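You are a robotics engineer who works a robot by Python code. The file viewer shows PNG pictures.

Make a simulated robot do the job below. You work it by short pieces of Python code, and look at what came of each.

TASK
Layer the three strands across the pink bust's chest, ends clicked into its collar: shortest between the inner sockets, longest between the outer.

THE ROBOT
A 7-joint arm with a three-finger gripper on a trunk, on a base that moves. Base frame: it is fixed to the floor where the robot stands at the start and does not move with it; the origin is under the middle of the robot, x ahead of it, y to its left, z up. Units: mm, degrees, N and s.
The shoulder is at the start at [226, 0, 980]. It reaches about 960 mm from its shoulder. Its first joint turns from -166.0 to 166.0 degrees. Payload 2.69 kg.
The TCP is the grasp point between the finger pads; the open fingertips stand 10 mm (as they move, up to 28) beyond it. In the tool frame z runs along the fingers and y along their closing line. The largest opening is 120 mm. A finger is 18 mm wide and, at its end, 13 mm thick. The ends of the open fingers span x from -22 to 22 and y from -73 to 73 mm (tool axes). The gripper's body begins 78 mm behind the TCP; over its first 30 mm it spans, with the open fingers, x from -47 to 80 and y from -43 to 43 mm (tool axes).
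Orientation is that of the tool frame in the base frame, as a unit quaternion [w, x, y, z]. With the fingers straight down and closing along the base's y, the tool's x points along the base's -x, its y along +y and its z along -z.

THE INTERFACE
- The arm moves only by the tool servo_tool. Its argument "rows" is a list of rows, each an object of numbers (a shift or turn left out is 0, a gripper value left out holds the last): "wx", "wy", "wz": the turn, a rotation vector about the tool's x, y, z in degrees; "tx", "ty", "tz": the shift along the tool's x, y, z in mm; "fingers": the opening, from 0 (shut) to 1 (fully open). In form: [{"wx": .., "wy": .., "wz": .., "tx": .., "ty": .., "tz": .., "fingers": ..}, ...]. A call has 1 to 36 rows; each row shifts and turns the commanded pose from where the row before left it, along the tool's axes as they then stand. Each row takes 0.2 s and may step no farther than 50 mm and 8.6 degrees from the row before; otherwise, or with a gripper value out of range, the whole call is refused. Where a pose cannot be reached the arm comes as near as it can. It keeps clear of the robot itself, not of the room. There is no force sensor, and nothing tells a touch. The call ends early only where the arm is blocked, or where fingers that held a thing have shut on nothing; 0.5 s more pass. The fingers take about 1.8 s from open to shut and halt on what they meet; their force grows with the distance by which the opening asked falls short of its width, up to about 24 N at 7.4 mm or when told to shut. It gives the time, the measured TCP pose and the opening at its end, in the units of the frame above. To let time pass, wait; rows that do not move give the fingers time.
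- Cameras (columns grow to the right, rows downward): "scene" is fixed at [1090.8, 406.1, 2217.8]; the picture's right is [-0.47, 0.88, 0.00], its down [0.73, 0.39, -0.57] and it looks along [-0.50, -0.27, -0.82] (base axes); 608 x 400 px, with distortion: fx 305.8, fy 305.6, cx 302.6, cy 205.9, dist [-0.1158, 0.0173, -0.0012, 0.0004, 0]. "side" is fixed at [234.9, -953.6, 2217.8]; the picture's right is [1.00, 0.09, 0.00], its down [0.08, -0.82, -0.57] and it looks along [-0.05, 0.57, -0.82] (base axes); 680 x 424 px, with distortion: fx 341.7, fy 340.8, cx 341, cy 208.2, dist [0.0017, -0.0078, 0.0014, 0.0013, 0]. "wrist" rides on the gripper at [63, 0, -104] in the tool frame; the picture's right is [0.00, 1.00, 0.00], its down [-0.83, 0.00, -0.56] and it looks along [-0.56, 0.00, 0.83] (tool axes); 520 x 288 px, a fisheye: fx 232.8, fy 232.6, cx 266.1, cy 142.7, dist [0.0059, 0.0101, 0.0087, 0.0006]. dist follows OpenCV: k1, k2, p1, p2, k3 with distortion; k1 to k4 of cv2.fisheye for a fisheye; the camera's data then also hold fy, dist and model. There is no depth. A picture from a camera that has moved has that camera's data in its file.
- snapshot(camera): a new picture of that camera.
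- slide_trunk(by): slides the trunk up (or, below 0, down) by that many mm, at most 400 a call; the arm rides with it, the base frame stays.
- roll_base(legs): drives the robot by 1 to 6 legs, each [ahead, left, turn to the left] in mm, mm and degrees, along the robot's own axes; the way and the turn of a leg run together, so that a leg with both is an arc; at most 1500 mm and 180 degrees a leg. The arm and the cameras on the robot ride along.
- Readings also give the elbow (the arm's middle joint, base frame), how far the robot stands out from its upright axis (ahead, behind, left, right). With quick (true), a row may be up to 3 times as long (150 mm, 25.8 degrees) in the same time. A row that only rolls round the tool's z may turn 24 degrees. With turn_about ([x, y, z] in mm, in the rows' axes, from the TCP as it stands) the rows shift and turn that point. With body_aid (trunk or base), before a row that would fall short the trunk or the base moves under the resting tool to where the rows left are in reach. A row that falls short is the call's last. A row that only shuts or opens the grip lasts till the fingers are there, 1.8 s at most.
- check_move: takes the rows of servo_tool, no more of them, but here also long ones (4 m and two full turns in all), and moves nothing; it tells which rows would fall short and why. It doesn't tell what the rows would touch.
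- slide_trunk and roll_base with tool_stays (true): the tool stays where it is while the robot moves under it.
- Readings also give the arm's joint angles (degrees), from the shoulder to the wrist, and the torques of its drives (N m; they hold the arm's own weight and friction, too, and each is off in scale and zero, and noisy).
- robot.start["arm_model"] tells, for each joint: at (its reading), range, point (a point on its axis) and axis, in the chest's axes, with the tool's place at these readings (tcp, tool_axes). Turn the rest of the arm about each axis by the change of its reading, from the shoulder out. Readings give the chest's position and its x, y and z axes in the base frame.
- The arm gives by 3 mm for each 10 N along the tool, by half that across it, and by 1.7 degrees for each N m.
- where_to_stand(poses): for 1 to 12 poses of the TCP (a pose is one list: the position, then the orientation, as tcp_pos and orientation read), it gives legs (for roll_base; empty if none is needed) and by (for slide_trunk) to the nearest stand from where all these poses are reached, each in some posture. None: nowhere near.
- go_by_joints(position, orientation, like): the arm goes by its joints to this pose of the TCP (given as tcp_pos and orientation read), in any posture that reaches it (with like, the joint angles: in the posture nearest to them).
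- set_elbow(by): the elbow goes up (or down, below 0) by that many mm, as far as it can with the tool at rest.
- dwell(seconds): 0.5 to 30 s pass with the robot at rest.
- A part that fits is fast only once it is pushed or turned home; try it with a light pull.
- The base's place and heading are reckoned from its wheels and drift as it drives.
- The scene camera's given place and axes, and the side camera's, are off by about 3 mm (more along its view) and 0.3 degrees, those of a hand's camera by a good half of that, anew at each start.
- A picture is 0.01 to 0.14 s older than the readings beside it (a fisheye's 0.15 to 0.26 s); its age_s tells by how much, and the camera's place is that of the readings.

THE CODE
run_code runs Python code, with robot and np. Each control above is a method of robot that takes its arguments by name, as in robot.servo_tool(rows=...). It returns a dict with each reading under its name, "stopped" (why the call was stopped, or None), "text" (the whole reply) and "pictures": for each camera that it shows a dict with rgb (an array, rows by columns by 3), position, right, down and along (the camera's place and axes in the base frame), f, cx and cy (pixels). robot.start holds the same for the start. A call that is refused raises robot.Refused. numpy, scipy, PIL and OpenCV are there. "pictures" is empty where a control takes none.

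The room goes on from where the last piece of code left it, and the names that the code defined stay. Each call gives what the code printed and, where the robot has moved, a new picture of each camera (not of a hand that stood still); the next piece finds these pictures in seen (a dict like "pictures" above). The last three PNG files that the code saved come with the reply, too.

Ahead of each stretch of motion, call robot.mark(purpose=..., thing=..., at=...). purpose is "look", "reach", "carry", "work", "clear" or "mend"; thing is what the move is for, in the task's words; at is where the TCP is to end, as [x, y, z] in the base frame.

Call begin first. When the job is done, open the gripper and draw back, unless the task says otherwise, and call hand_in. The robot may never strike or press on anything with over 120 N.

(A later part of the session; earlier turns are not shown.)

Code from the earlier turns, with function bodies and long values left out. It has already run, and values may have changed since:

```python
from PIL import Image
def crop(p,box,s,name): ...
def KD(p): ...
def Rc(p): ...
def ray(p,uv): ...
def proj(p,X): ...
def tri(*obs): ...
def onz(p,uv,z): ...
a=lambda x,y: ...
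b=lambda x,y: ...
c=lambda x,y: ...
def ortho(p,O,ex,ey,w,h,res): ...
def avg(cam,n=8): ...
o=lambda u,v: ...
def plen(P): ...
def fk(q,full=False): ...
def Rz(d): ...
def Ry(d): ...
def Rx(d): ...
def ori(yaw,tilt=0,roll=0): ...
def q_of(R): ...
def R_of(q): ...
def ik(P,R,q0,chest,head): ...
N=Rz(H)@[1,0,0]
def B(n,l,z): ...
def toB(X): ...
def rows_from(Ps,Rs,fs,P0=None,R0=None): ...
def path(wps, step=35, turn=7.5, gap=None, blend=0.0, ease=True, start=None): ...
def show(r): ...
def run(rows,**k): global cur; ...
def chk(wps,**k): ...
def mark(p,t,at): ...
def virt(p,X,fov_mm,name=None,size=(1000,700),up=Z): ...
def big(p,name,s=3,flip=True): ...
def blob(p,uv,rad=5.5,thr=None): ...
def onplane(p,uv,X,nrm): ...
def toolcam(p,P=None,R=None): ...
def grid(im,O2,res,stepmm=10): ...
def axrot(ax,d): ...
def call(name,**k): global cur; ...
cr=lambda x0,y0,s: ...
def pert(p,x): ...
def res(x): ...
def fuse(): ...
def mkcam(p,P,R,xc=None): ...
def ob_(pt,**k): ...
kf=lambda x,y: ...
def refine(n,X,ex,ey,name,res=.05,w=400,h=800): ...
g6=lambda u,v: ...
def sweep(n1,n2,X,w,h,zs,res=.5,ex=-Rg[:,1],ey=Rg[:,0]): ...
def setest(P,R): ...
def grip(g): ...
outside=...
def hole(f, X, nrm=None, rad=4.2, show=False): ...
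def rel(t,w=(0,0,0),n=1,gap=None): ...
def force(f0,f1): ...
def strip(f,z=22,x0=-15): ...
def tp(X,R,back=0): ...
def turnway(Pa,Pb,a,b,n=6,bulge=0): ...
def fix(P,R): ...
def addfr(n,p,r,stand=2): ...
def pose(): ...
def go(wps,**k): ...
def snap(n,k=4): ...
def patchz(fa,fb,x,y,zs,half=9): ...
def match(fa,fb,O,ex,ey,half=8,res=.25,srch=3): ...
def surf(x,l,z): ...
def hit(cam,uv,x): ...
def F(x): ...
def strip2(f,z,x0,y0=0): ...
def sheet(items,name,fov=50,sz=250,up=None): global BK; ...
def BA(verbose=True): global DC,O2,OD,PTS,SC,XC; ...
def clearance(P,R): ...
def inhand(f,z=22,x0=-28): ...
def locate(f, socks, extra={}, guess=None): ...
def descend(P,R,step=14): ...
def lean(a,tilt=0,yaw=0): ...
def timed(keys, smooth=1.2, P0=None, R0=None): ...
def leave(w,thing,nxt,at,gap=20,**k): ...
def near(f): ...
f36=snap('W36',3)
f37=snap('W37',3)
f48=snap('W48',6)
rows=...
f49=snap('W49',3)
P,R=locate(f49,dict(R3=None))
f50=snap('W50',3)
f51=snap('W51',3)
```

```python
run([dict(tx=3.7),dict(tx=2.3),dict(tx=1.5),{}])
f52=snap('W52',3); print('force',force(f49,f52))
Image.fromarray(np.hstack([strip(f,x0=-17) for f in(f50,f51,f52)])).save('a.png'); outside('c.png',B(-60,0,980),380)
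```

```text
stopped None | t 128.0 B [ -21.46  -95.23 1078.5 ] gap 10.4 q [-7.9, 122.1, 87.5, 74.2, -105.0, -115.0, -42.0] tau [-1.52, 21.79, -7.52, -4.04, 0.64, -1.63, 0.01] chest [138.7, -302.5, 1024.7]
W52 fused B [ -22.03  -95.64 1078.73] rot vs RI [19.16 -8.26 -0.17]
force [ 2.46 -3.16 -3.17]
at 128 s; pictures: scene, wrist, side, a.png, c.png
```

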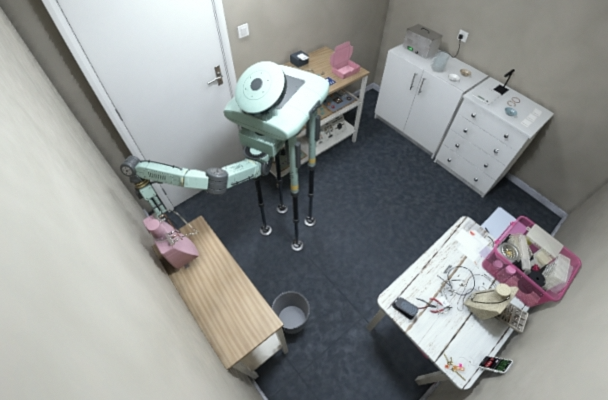

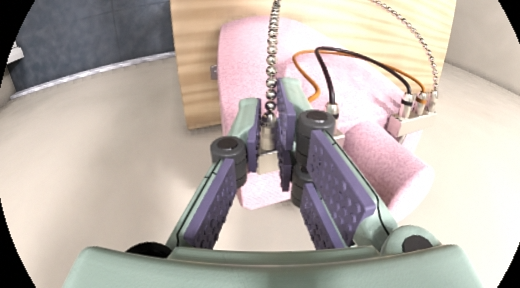

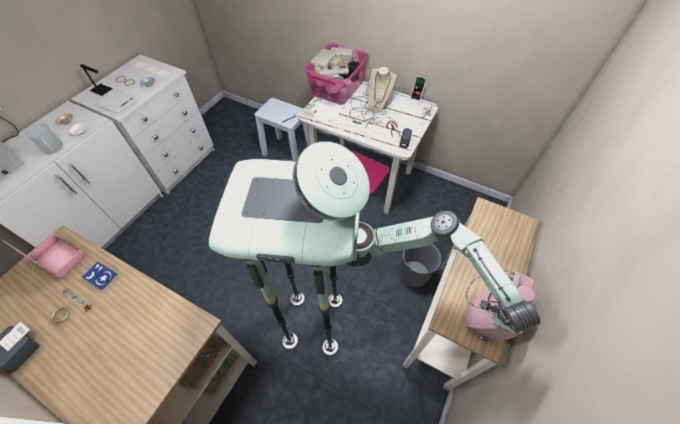

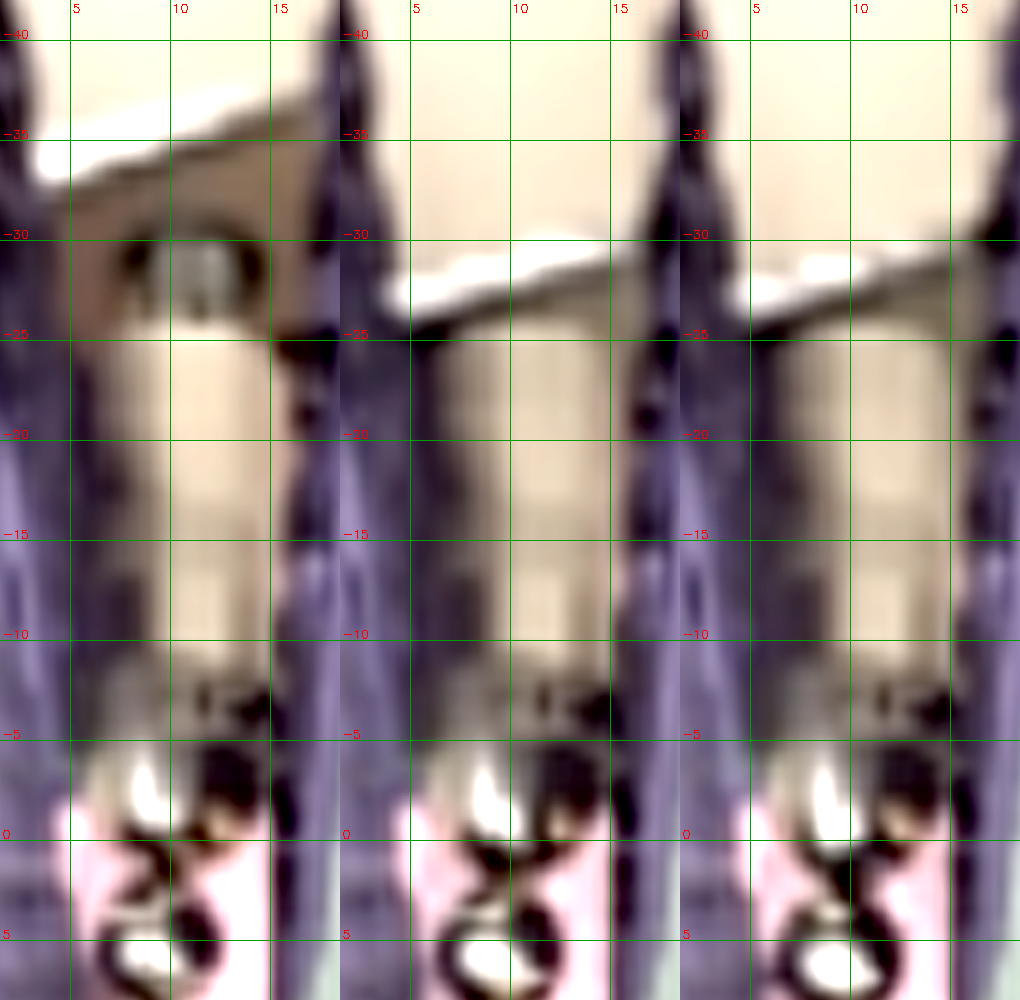

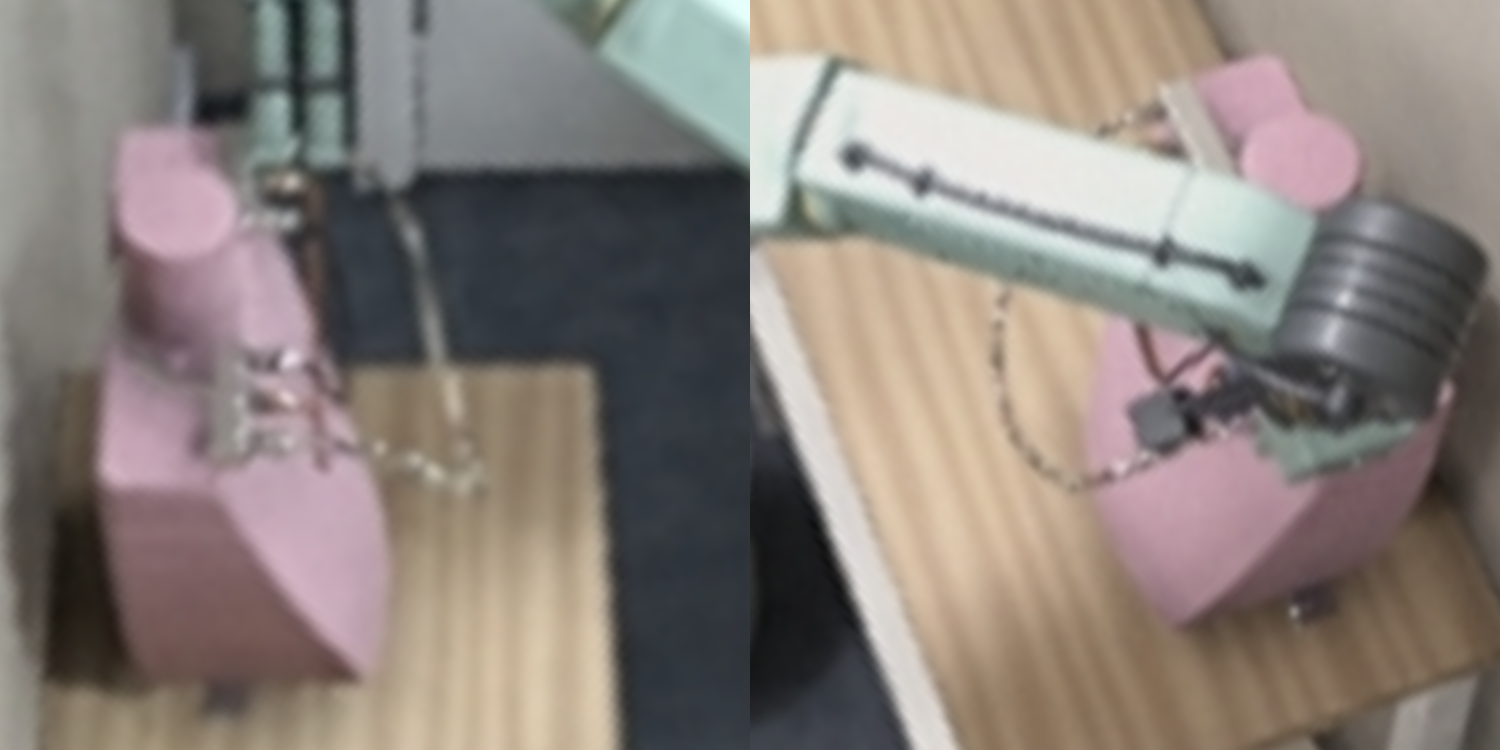

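```python
run([dict(tx=1.0),{}])
f53=snap('W53',2); Fz=force(f49,f53); print('force',Fz)
Image.fromarray(np.hstack([strip(f,x0=-17) for f in(f51,f52,f53)])).save('b.png')
P0,R0=pose(); Pa=P0-R0[:,2]*3
Pe=B(-215,0,1040)
w=[(Pa-R0[:,2]*9-6*N,lean(19,2),10),(Pa-60*N-R0[:,2]*14,lean(13,10),25),(B(-160,-55,1090),lean(4,30)),(Pe,lean(0,40),25)]
Ps,Rs,fs=path(w,gap=120,step=35,blend=1.,turn=8.,start=(Pa,R0))
rows=[dict(tx=-1.5,fingers=17/120),dict(tx=.3,tz=-3)]+rows_from(Ps,Rs,fs,Pa,R0)+[{}]
for r_,p_ in zip(rows[2:],Ps):
    if toB(p_)[0]>-90: r_['fingers']=17/120
t=robot.check_move(rows=rows)['text'];print(len(rows),t)
if 'every row' in t and Fz[0]>3.3:
    mark('clear','longest strand, second end',Pe); run(rows)
    f54=snap('W54',3); big(f54['p'],'a.png'); outside('c.png',B(-60,0,980),380)
```

```text
stopped None | t 128.5 B [ -22.19  -96.84 1078.8 ] gap 10.4 q [-7.9, 122.1, 87.5, 74.4, -104.9, -114.9, -42.2] tau [-1.03, 21.29, -7.59, -3.65, 0.05, -2.06, 0.04] chest [138.7, -302.3, 1024.7]
W53 fused B [ -21.81  -96.79 1078.52] rot vs RI [19.14 -8.4  -0.11]
force [ 5.25 -2.63 -2.45]
14 every row is in reach
stopped None | t 131.8 B [-217.5     0.09 1041.7 ] gap 120.0 q [-64.6, 93.1, 44.7, 144.5, -94.8, -92.8, -58.7] tau [0.32, 13.72, -5.98, -4.96, 0.84, 0.45, 0.14] chest [139.1, -302.1, 1024.1]
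W54 fused B [-217.26    0.41 1041.59] rot vs RI [-15.3  -36.71   0.28]
at 132 s; pictures: scene, wrist, side, b.png, a.png, c.png
```

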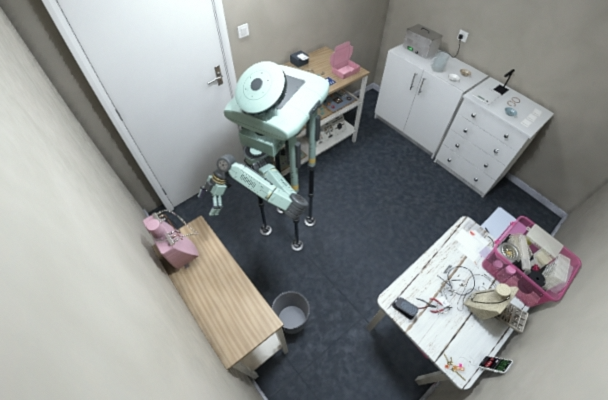

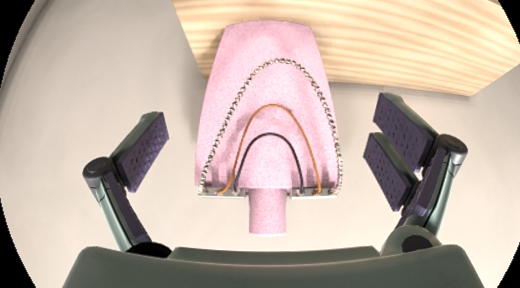

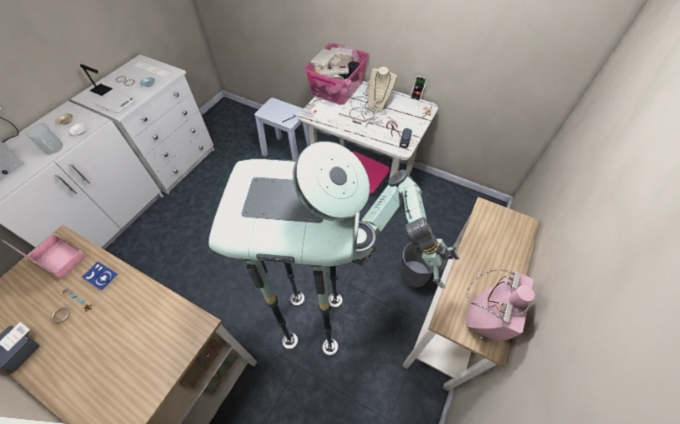

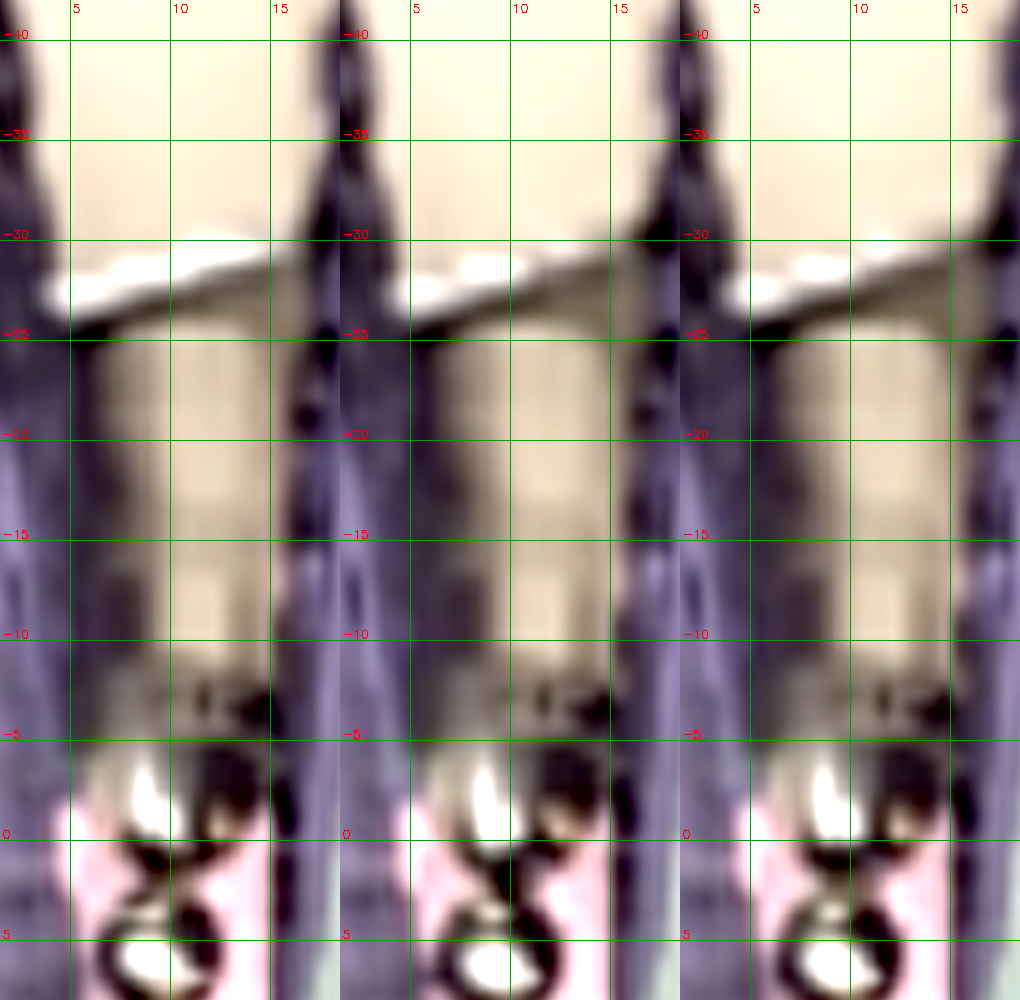

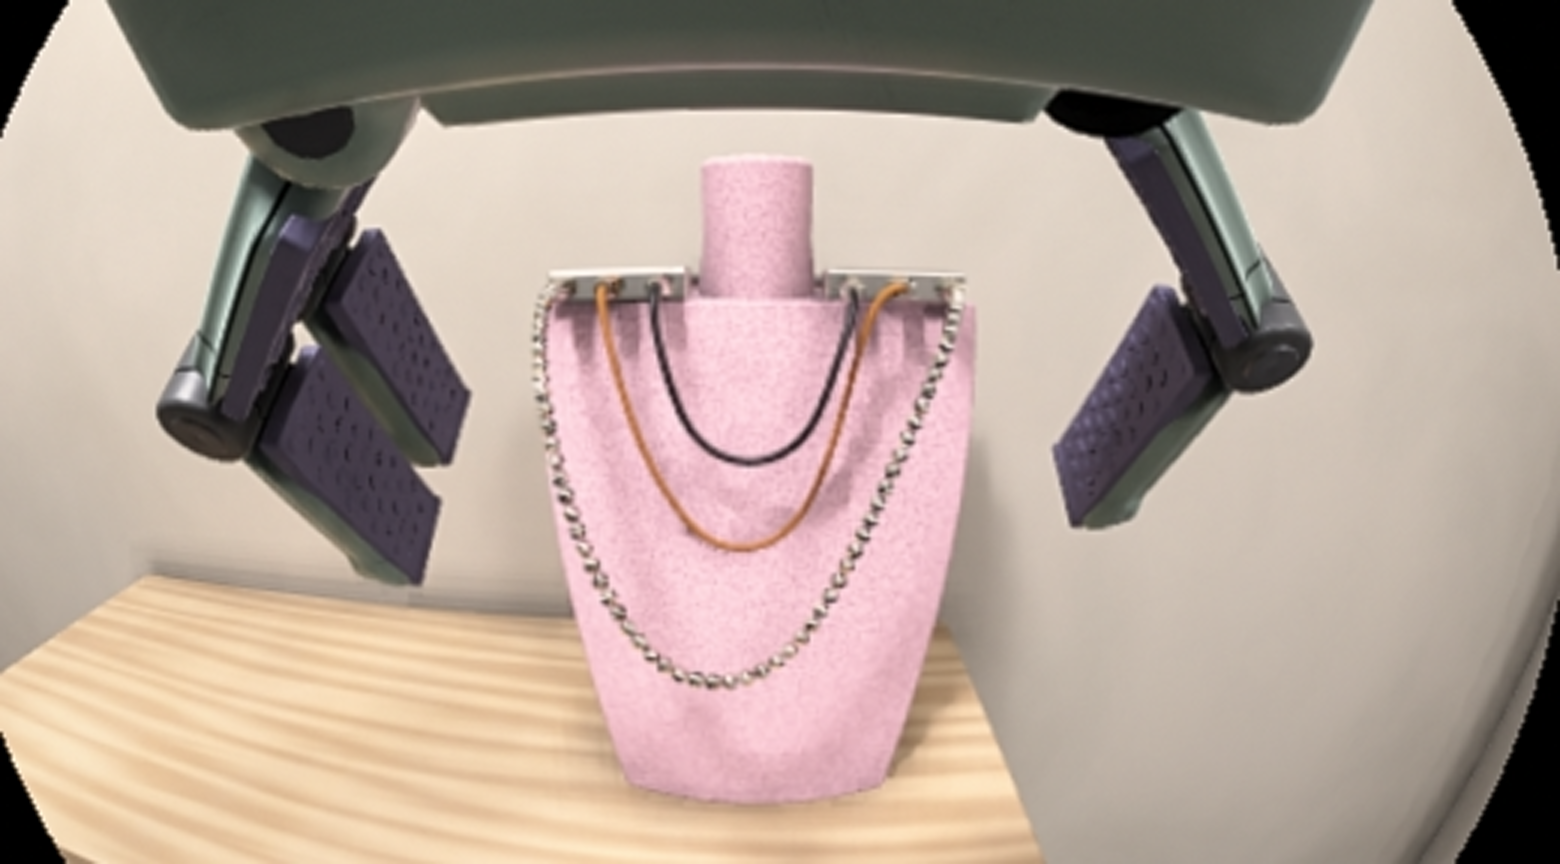

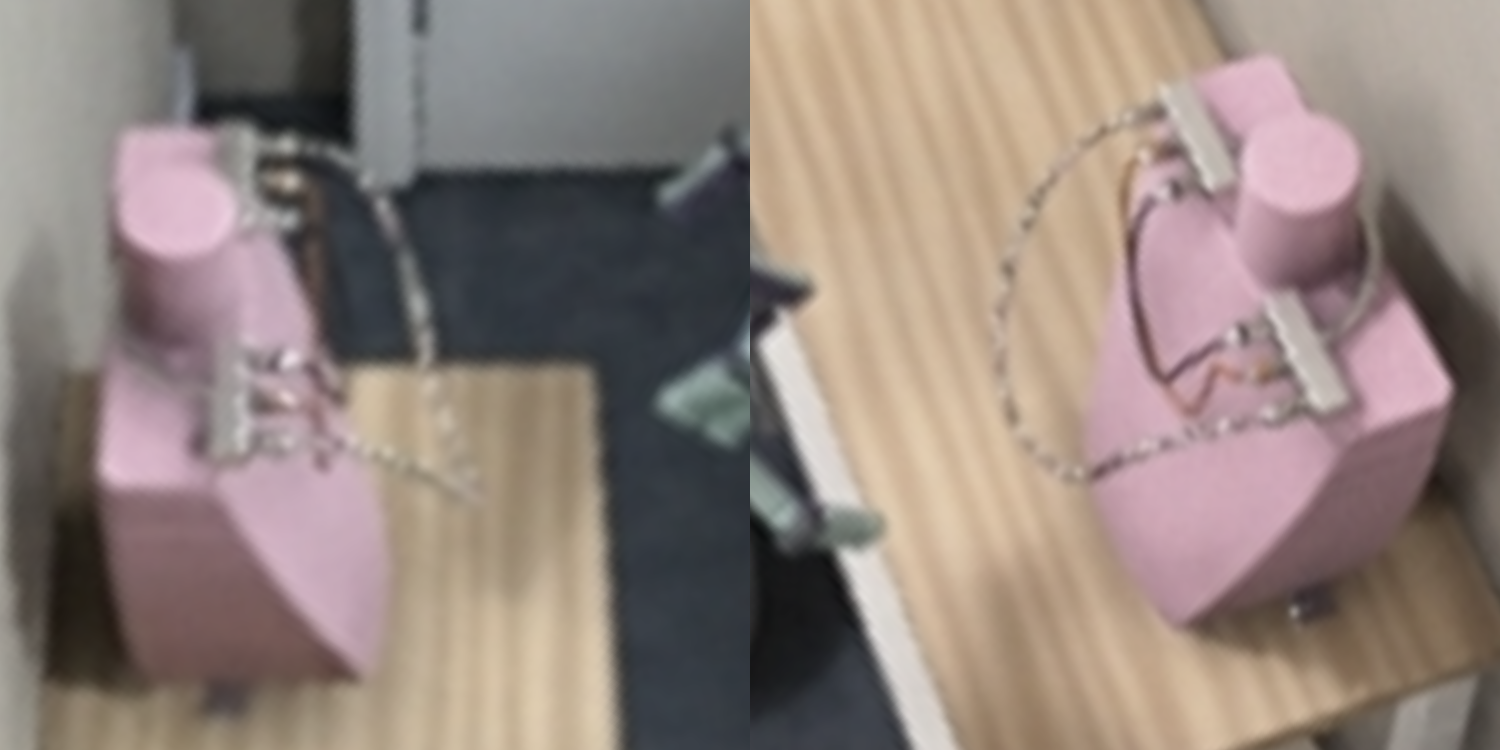

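```python
from PIL import Image
import numpy as np
r = robot.snapshot(camera="wrist")
p = r['pictures']['wrist']
im = Image.fromarray(p['rgb']).resize((520*3,288*3), Image.LANCZOS)
im.save('a.png')
print(r['text'][:1200])
try:
    outside('c.png', B(-40,0,980), 500)
except Exception as e:
    print('outside failed', e)
import inspect
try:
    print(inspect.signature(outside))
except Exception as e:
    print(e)
```

```text
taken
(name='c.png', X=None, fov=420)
at 132 s; pictures: a.png, c.png
```

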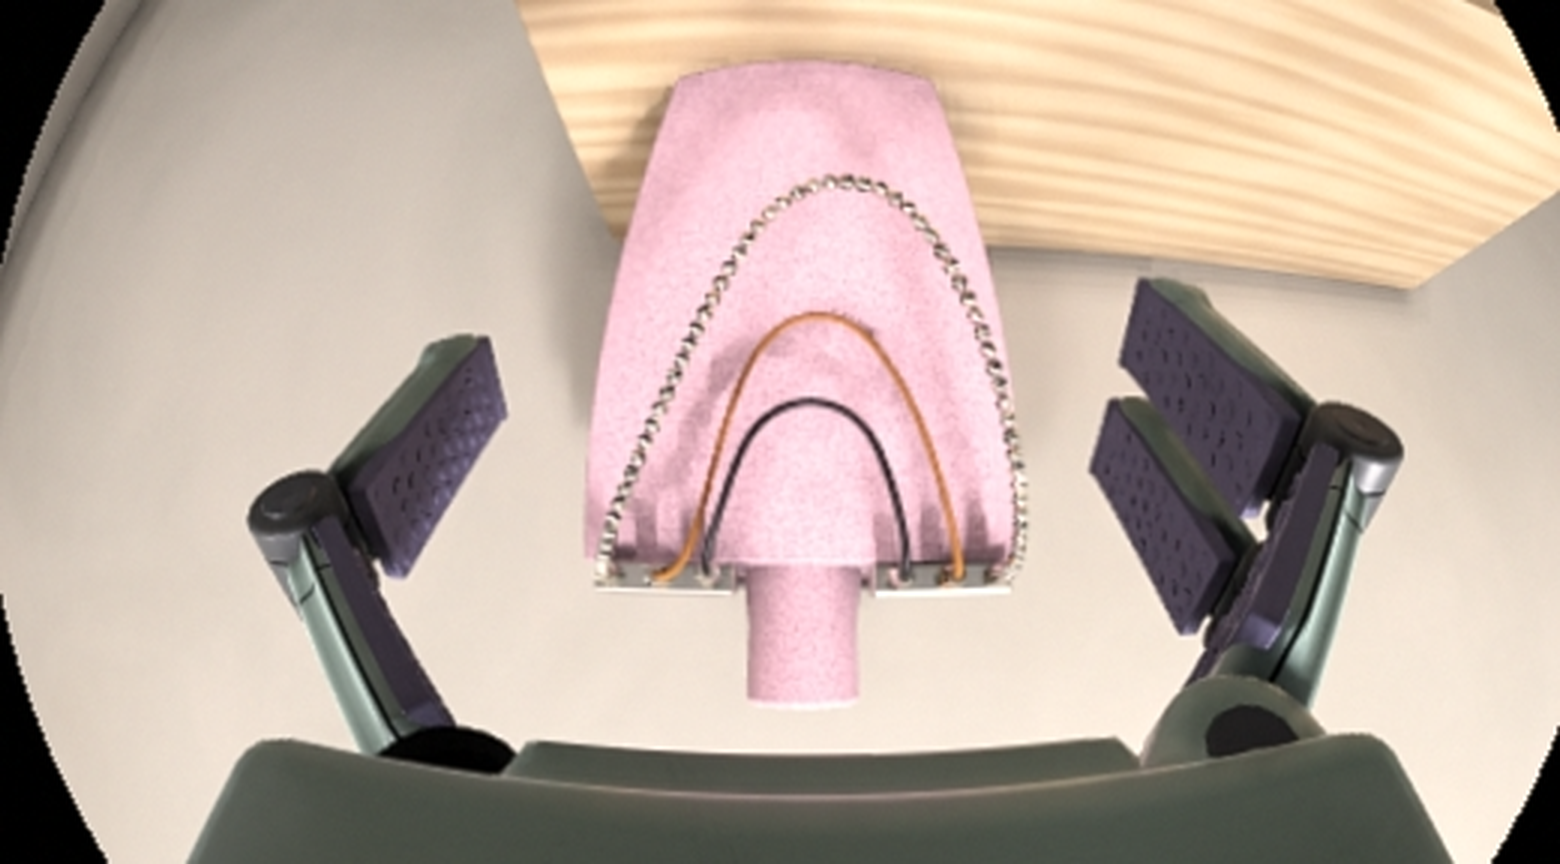

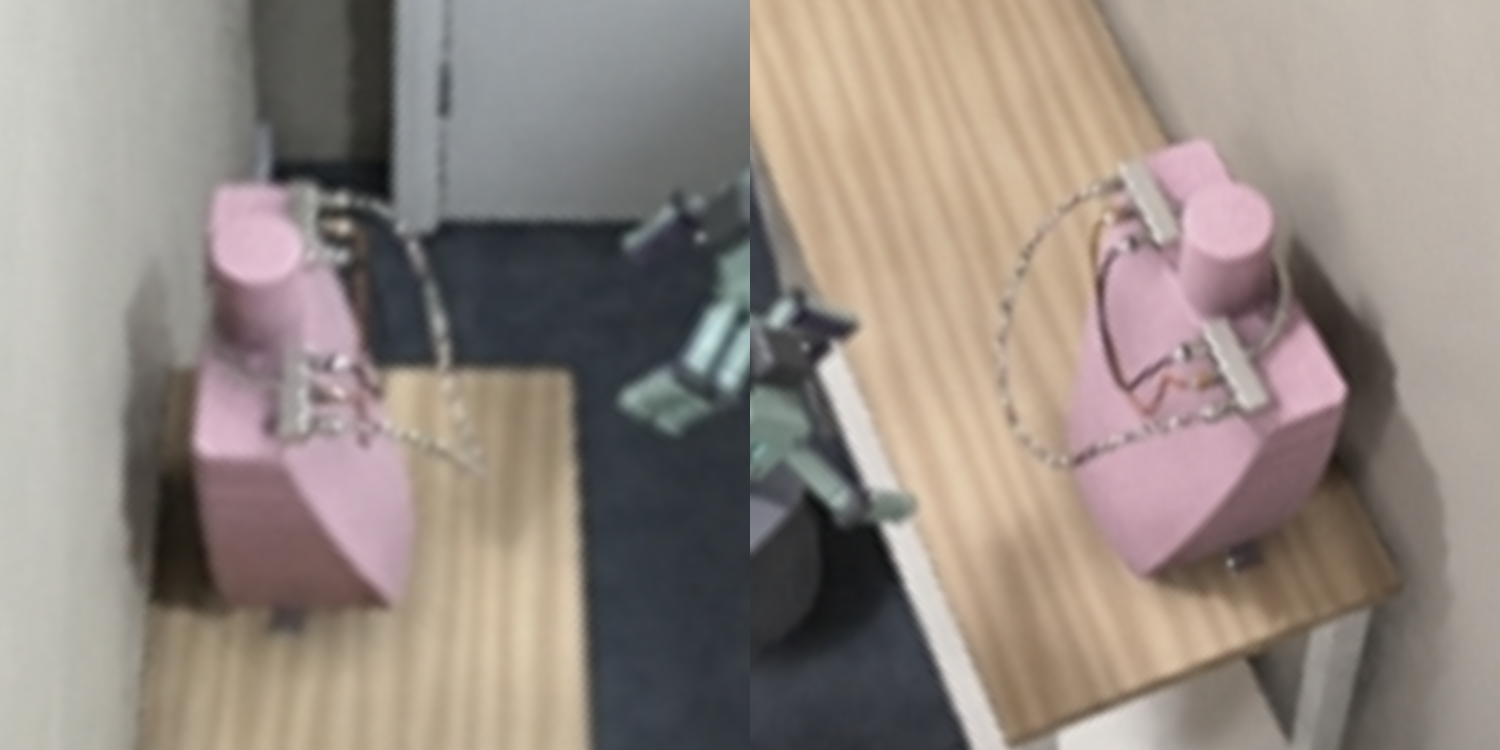

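```python
from PIL import ImageDraw
def sheet2(ids,name,s=1.5):
    W,Hh=int(520*s),int(288*s)
    cols=2; rows_=(len(ids)+1)//2
    S=Image.new('RGB',(W*cols,Hh*rows_))
    for j,i in enumerate(ids):
        ff=globals()['f%d'%i]
        im=Image.fromarray(np.clip(ff['p']['rgb'],0,255).astype(np.uint8)).rotate(180).resize((W,Hh),Image.LANCZOS)
        d=ImageDraw.Draw(im); d.text((5,5),'f%d %s gap %.1f'%(i,np.round(toB(ff['P'])),ff['gap']),fill=(255,255,0))
        S.paste(im,((j%2)*W,(j//2)*Hh))
    S.save(name)
sheet2([43,44,45,46,47,48],'a.png')
sheet2([49,50,51,52,53,54],'b.png')
for i in range(41,55):
    ff=globals()['f%d'%i]; print(i,np.round(toB(ff['P'])),round(ff['gap'],1))
```

```text
41 [-96.  25. 829.] 17.3
42 [-96.  24. 828.] 10.4
43 [ -54.  103. 1078.] 10.4
44 [ -31.  104. 1078.] 10.4
45 [ -24.  103. 1079.] 10.4
46 [ -24.  103. 1078.] 10.4
47 [-147.   41.  857.] 23.7
48 [-148.   35.  827.] 10.4
49 [ -53.  -96. 1080.] 10.4
50 [ -27.  -96. 1078.] 10.4
51 [ -21.  -95. 1079.] 10.4
52 [ -21.  -95. 1078.] 10.4
53 [ -22.  -97. 1079.] 10.4
54 [-217.    0. 1042.] 120.0
at 132 s; pictures: a.png, b.png
```

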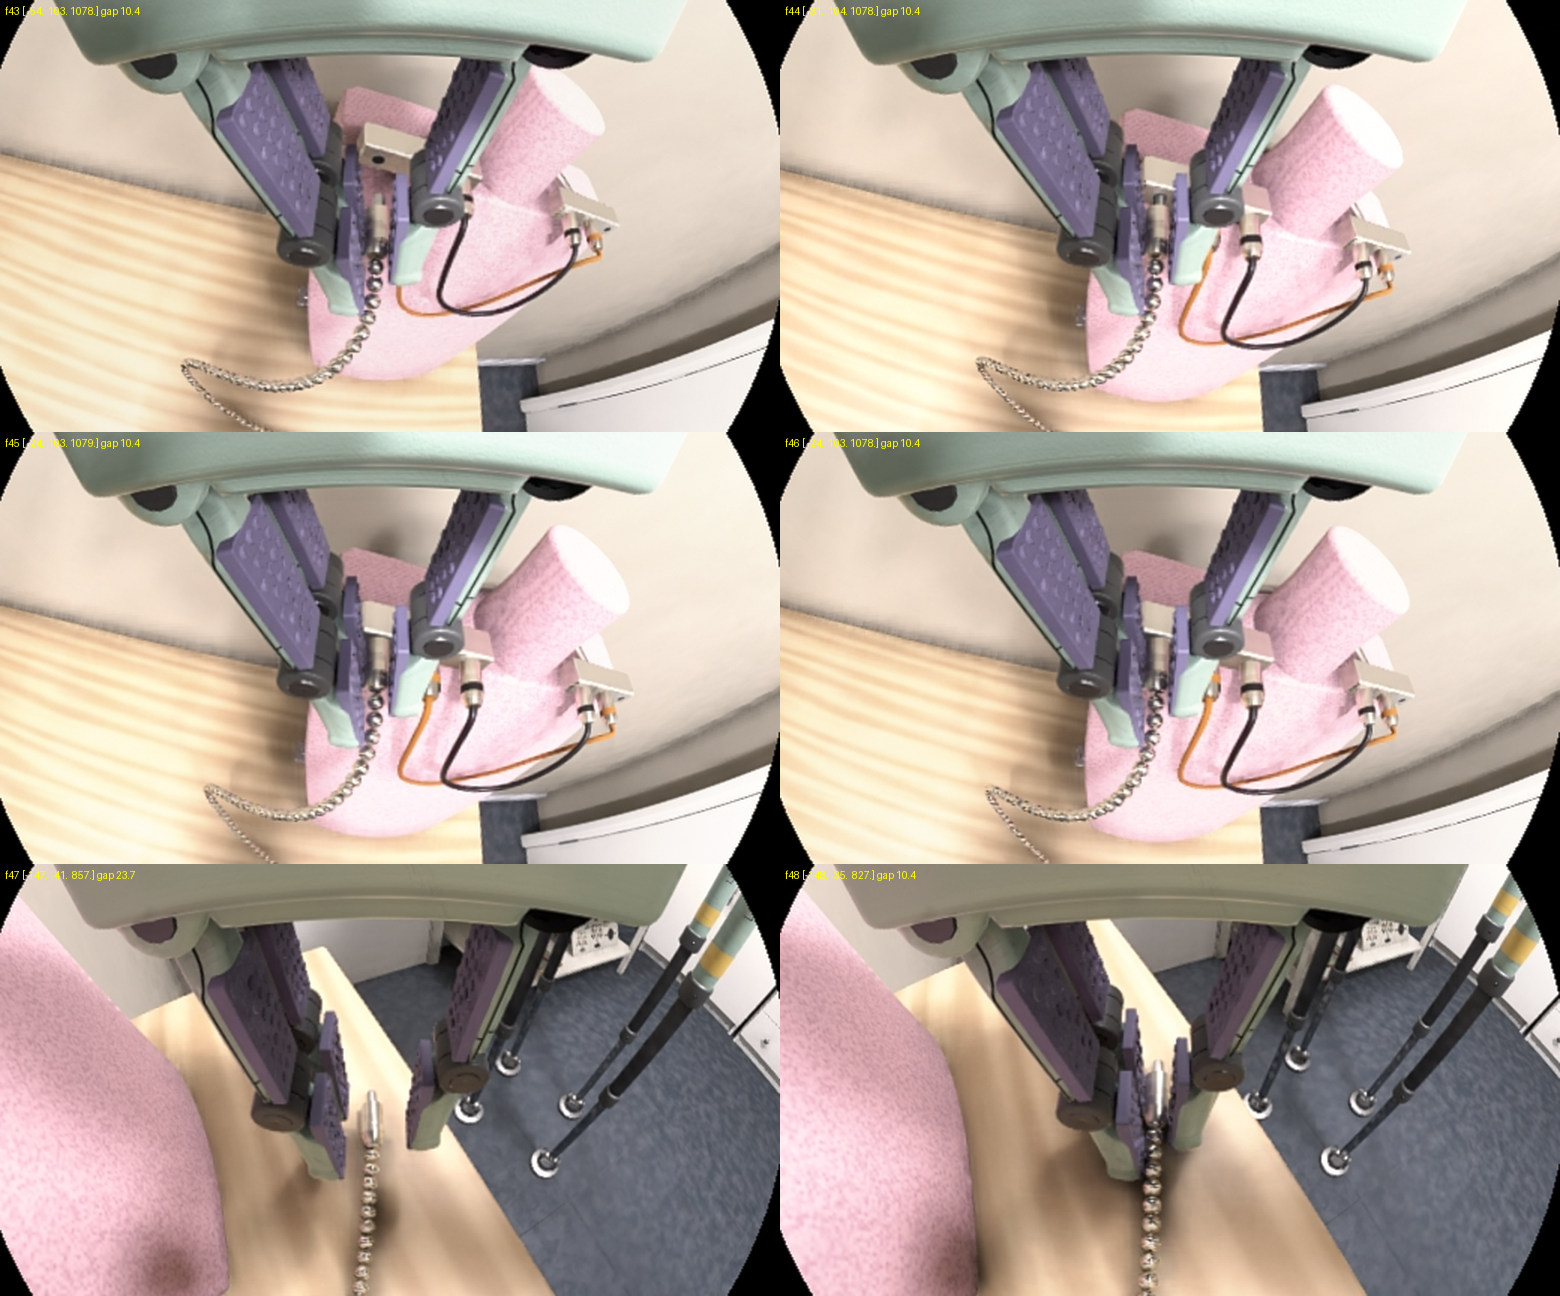

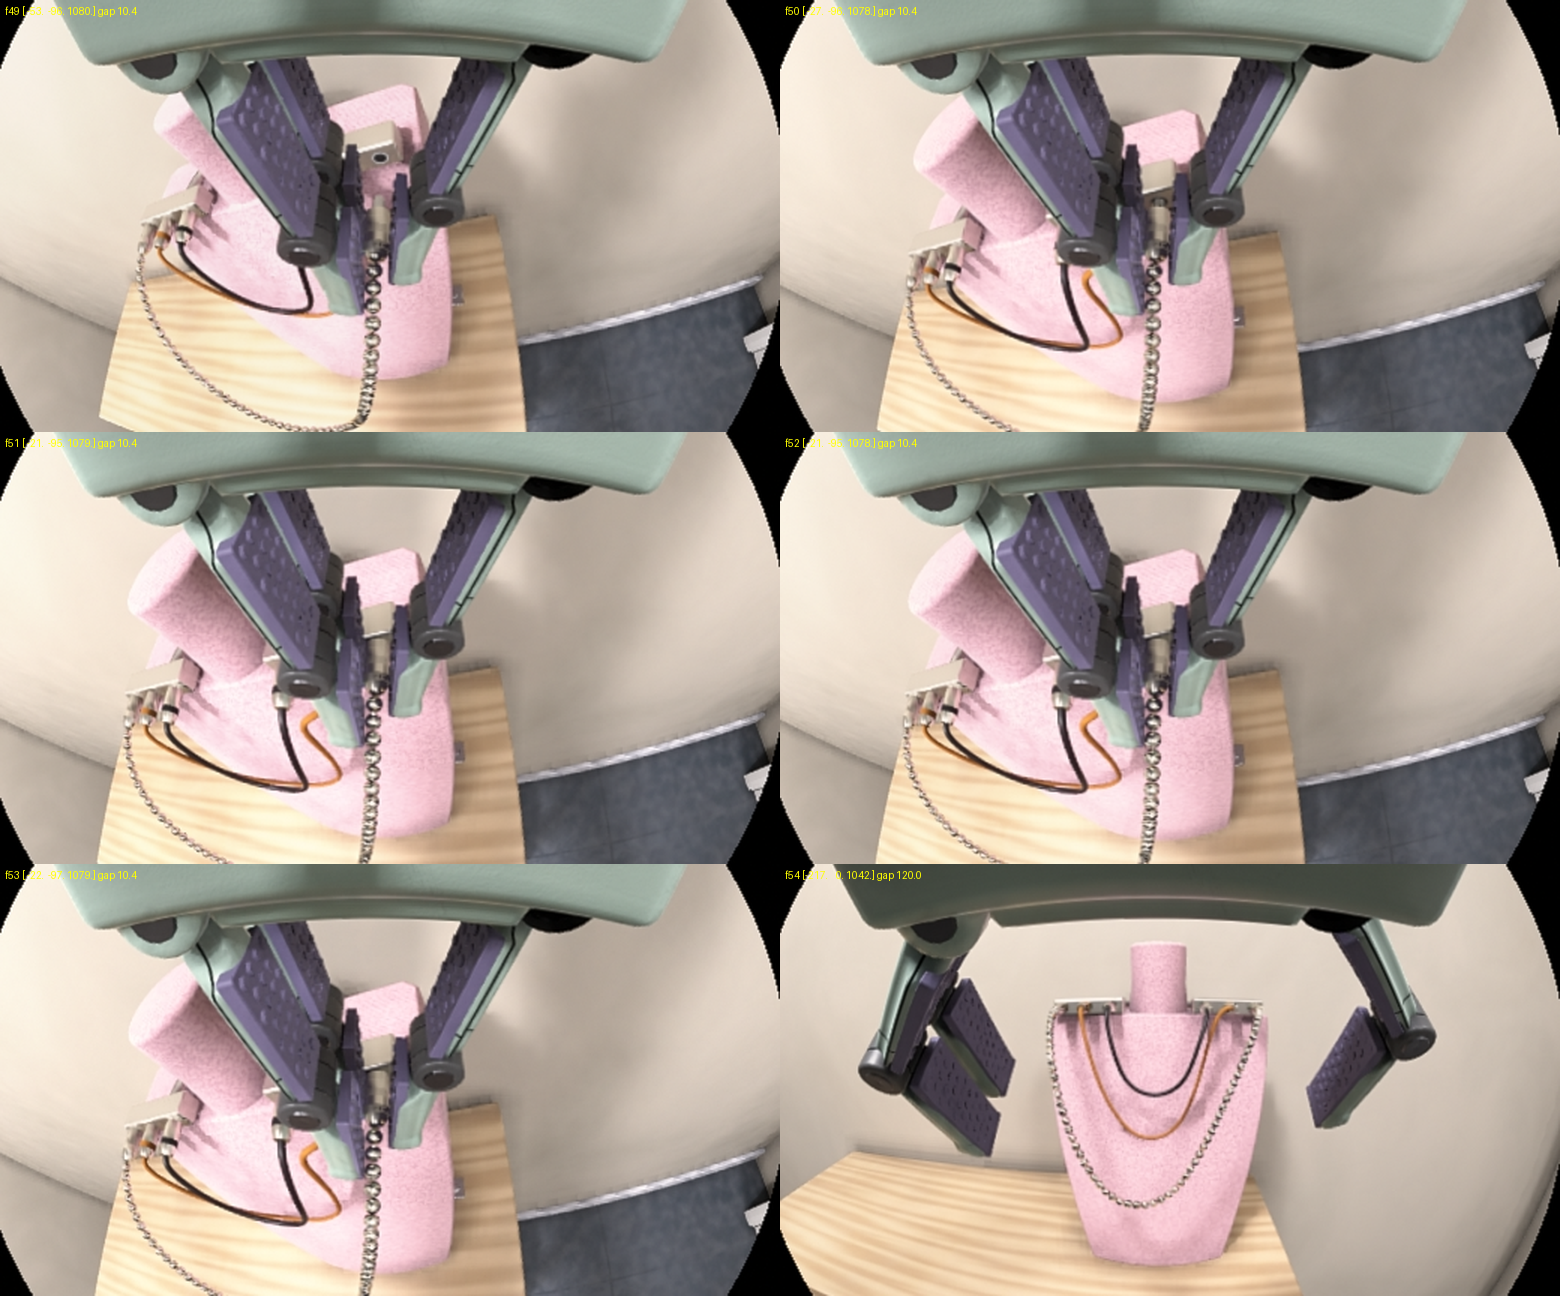

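```python
print(f54['cam'].keys(), toB(np.array(f54['cam']['position'])))
print(toB(np.array(f49['cam']['position'])), toB(np.array(f53['cam']['position'])))
# enlarged crops
def cropim(ff,box,s,name):
    im=Image.fromarray(np.clip(ff['p']['rgb'],0,255).astype(np.uint8)).crop(box)
    im=im.resize((im.width*s,im.height*s),Image.LANCZOS); im.save(name)
cropim(f54,(180,40,360,210),7,'a.png')
cropim(f49,(240,0,450,160),7,'b.png')
outside('c.png', B(-60,0,990), 300)
```

```text
dict_keys(['position', 'right', 'down', 'along', 'f', 'cx', 'cy', 'fy', 'dist', 'model', 'age_s', 'rgb']) [-331.11   -2.91 1079.28]
[-119.34 -136.46 1173.02] [ -85.74 -135.4  1172.42]
at 132 s; pictures: a.png, b.png, c.png
```

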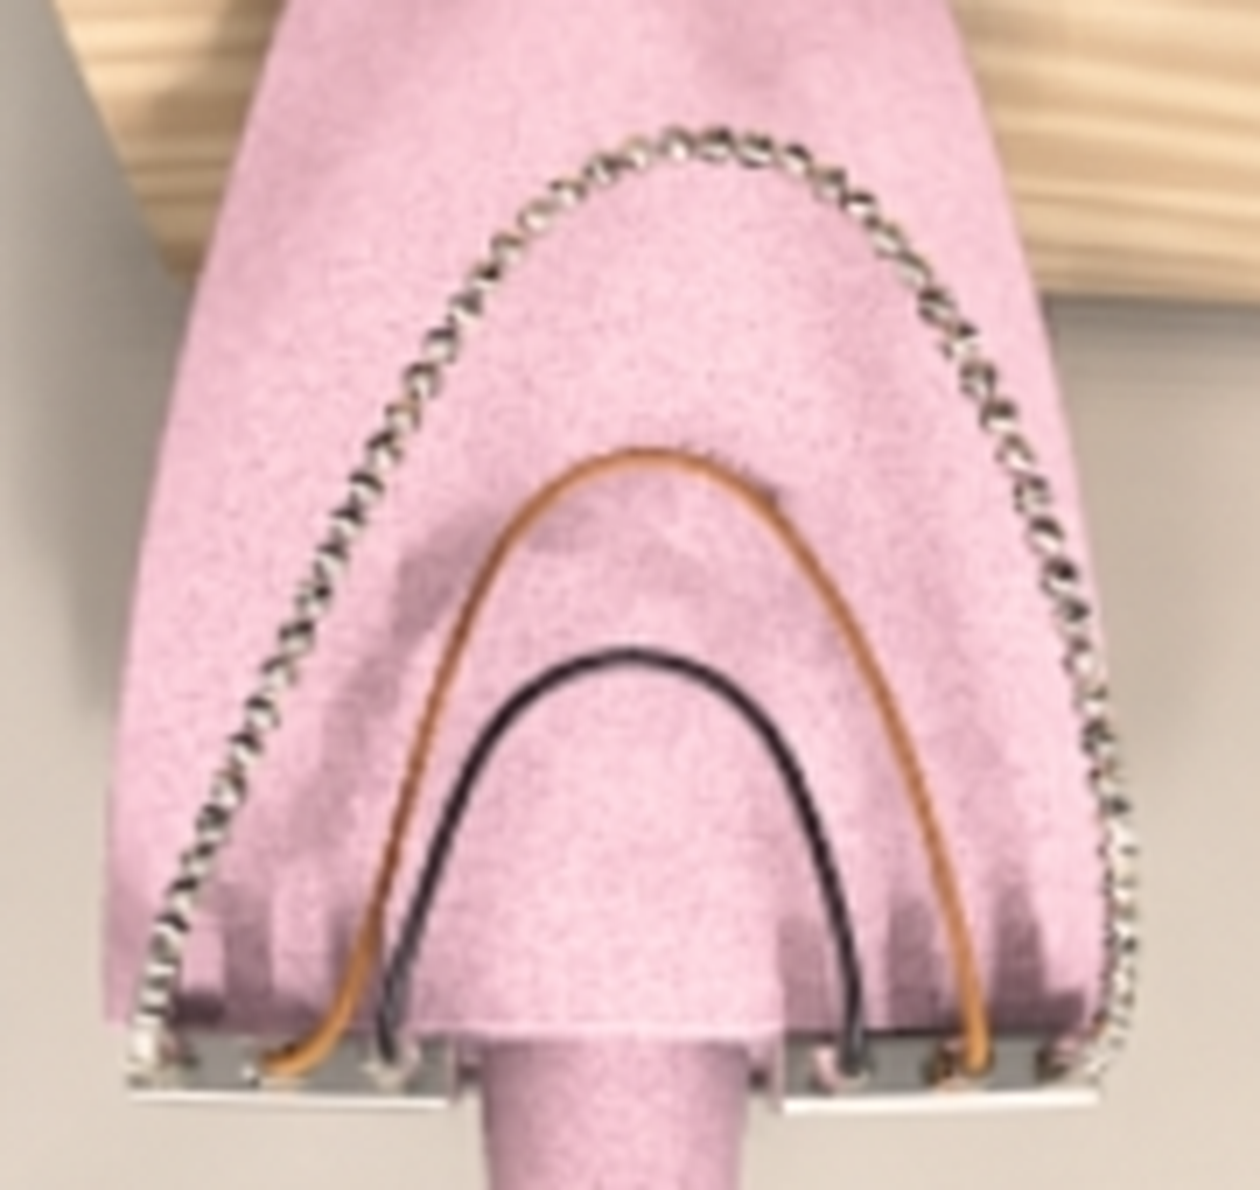

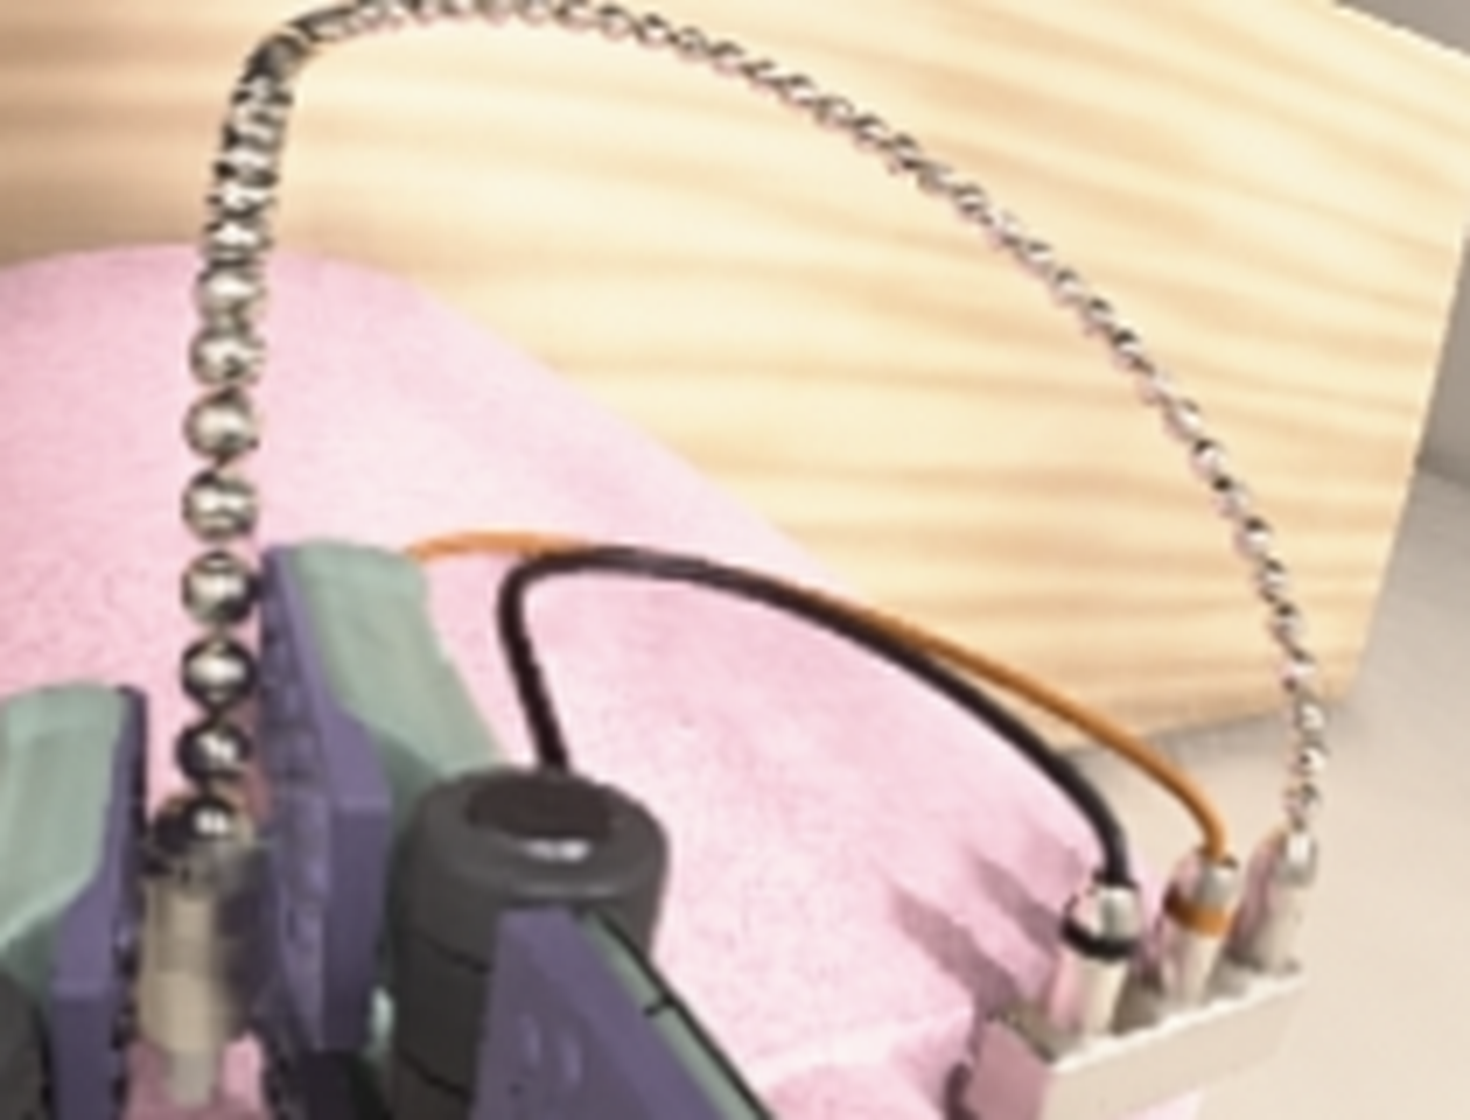

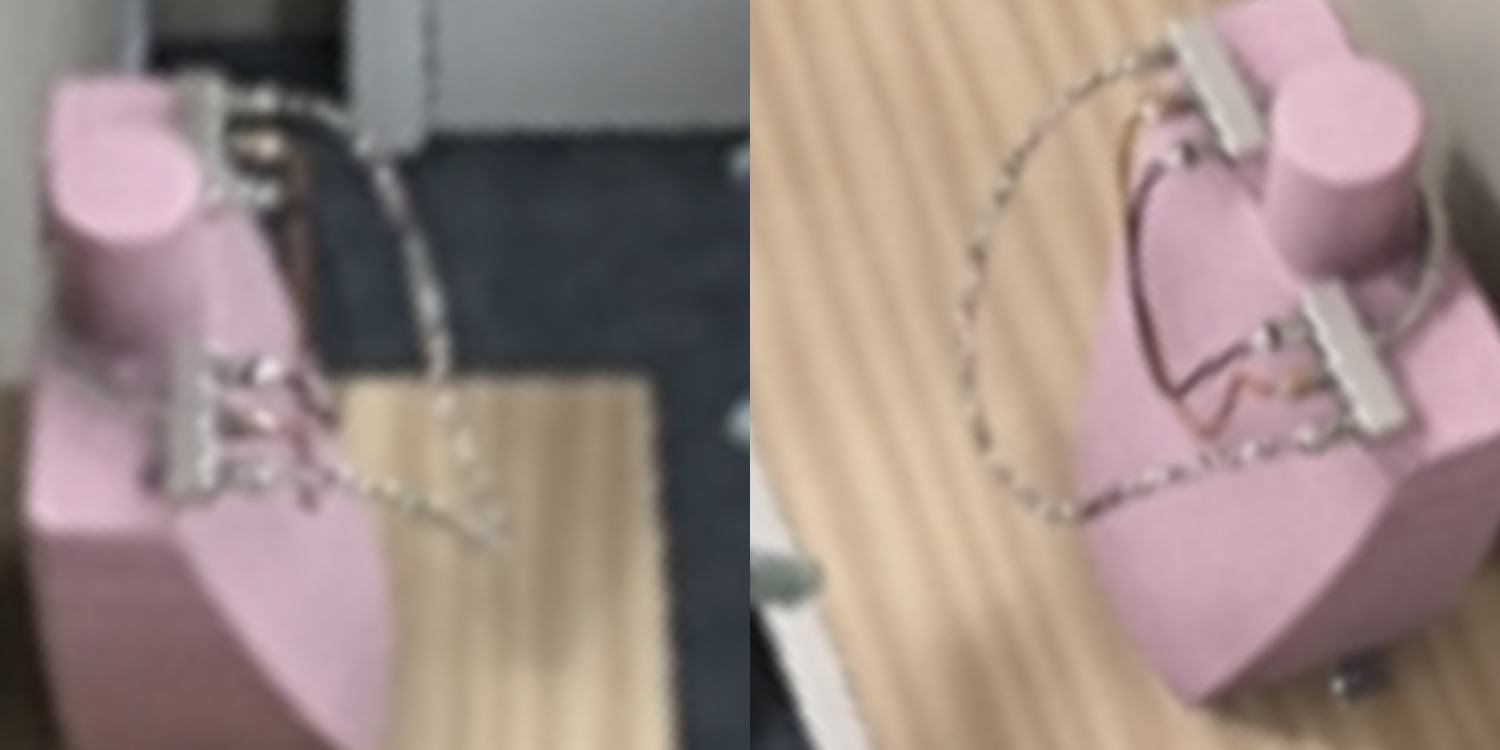

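```python
def w54(u,v): return (180+(u+0.5)/7-0.5, 40+(v+0.5)/7-0.5)
silW=[(148,1045),(165,960),(205,840),(255,715),(315,590),(375,455),(440,335),(505,250),(565,195),(640,155),(720,145),(795,165),(860,215),(935,310),(990,410),(1045,535),(1085,660),(1110,790),(1122,920),(1112,1030)]
copW=[(275,1065),(320,1045),(355,985),(385,880),(420,755),(465,620),(520,520),(580,470),(650,457),(720,472),(775,515),(840,610),(900,745),(945,880),(975,1010),(978,1060)]
blkW=[(390,1040),(405,960),(440,850),(490,740),(550,680),(630,657),(710,680),(775,745),(820,850),(850,960),(855,1050)]
silS=[(270,100),(310,105),(350,130),(385,185),(415,255),(432,320),(445,400),(465,460),(485,505),(503,542),(480,530),(420,505),(380,490),(335,475),(260,472)]
silD=[(1135,62),(1090,82),(1045,120),(1005,180),(975,260),(965,340),(975,420),(1000,475),(1040,510),(1075,518),(1120,495),(1180,470),(1245,452),(1300,440)]
copD=[(1150,108),(1130,140),(1125,200),(1135,290),(1155,370),(1185,410),(1205,432),(1222,415),(1238,378),(1260,385),(1280,388)]
blkD=[(1180,155),(1150,175),(1135,220),(1140,290),(1155,360),(1175,393),(1200,370),(1235,345),(1265,335)]
def pd(pt,poly):
    poly=np.array(poly,float); a=poly[:-1]; b=poly[1:]
    t=np.clip(((pt-a)*(b-a)).sum(1)/((b-a)**2).sum(1),0,1)
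    return np.linalg.norm(a+t[:,None]*(b-a)-pt,axis=1).min()
print(bS(300,300), type(bS(300,300)))
print(ray(f54['cam'],(260,100)))
```

```text
[171.51 224.78] <class 'numpy.ndarray'>
[ 0.82 -0.36 -0.45]
at 132 s; pictures: none, as the robot has not moved
```

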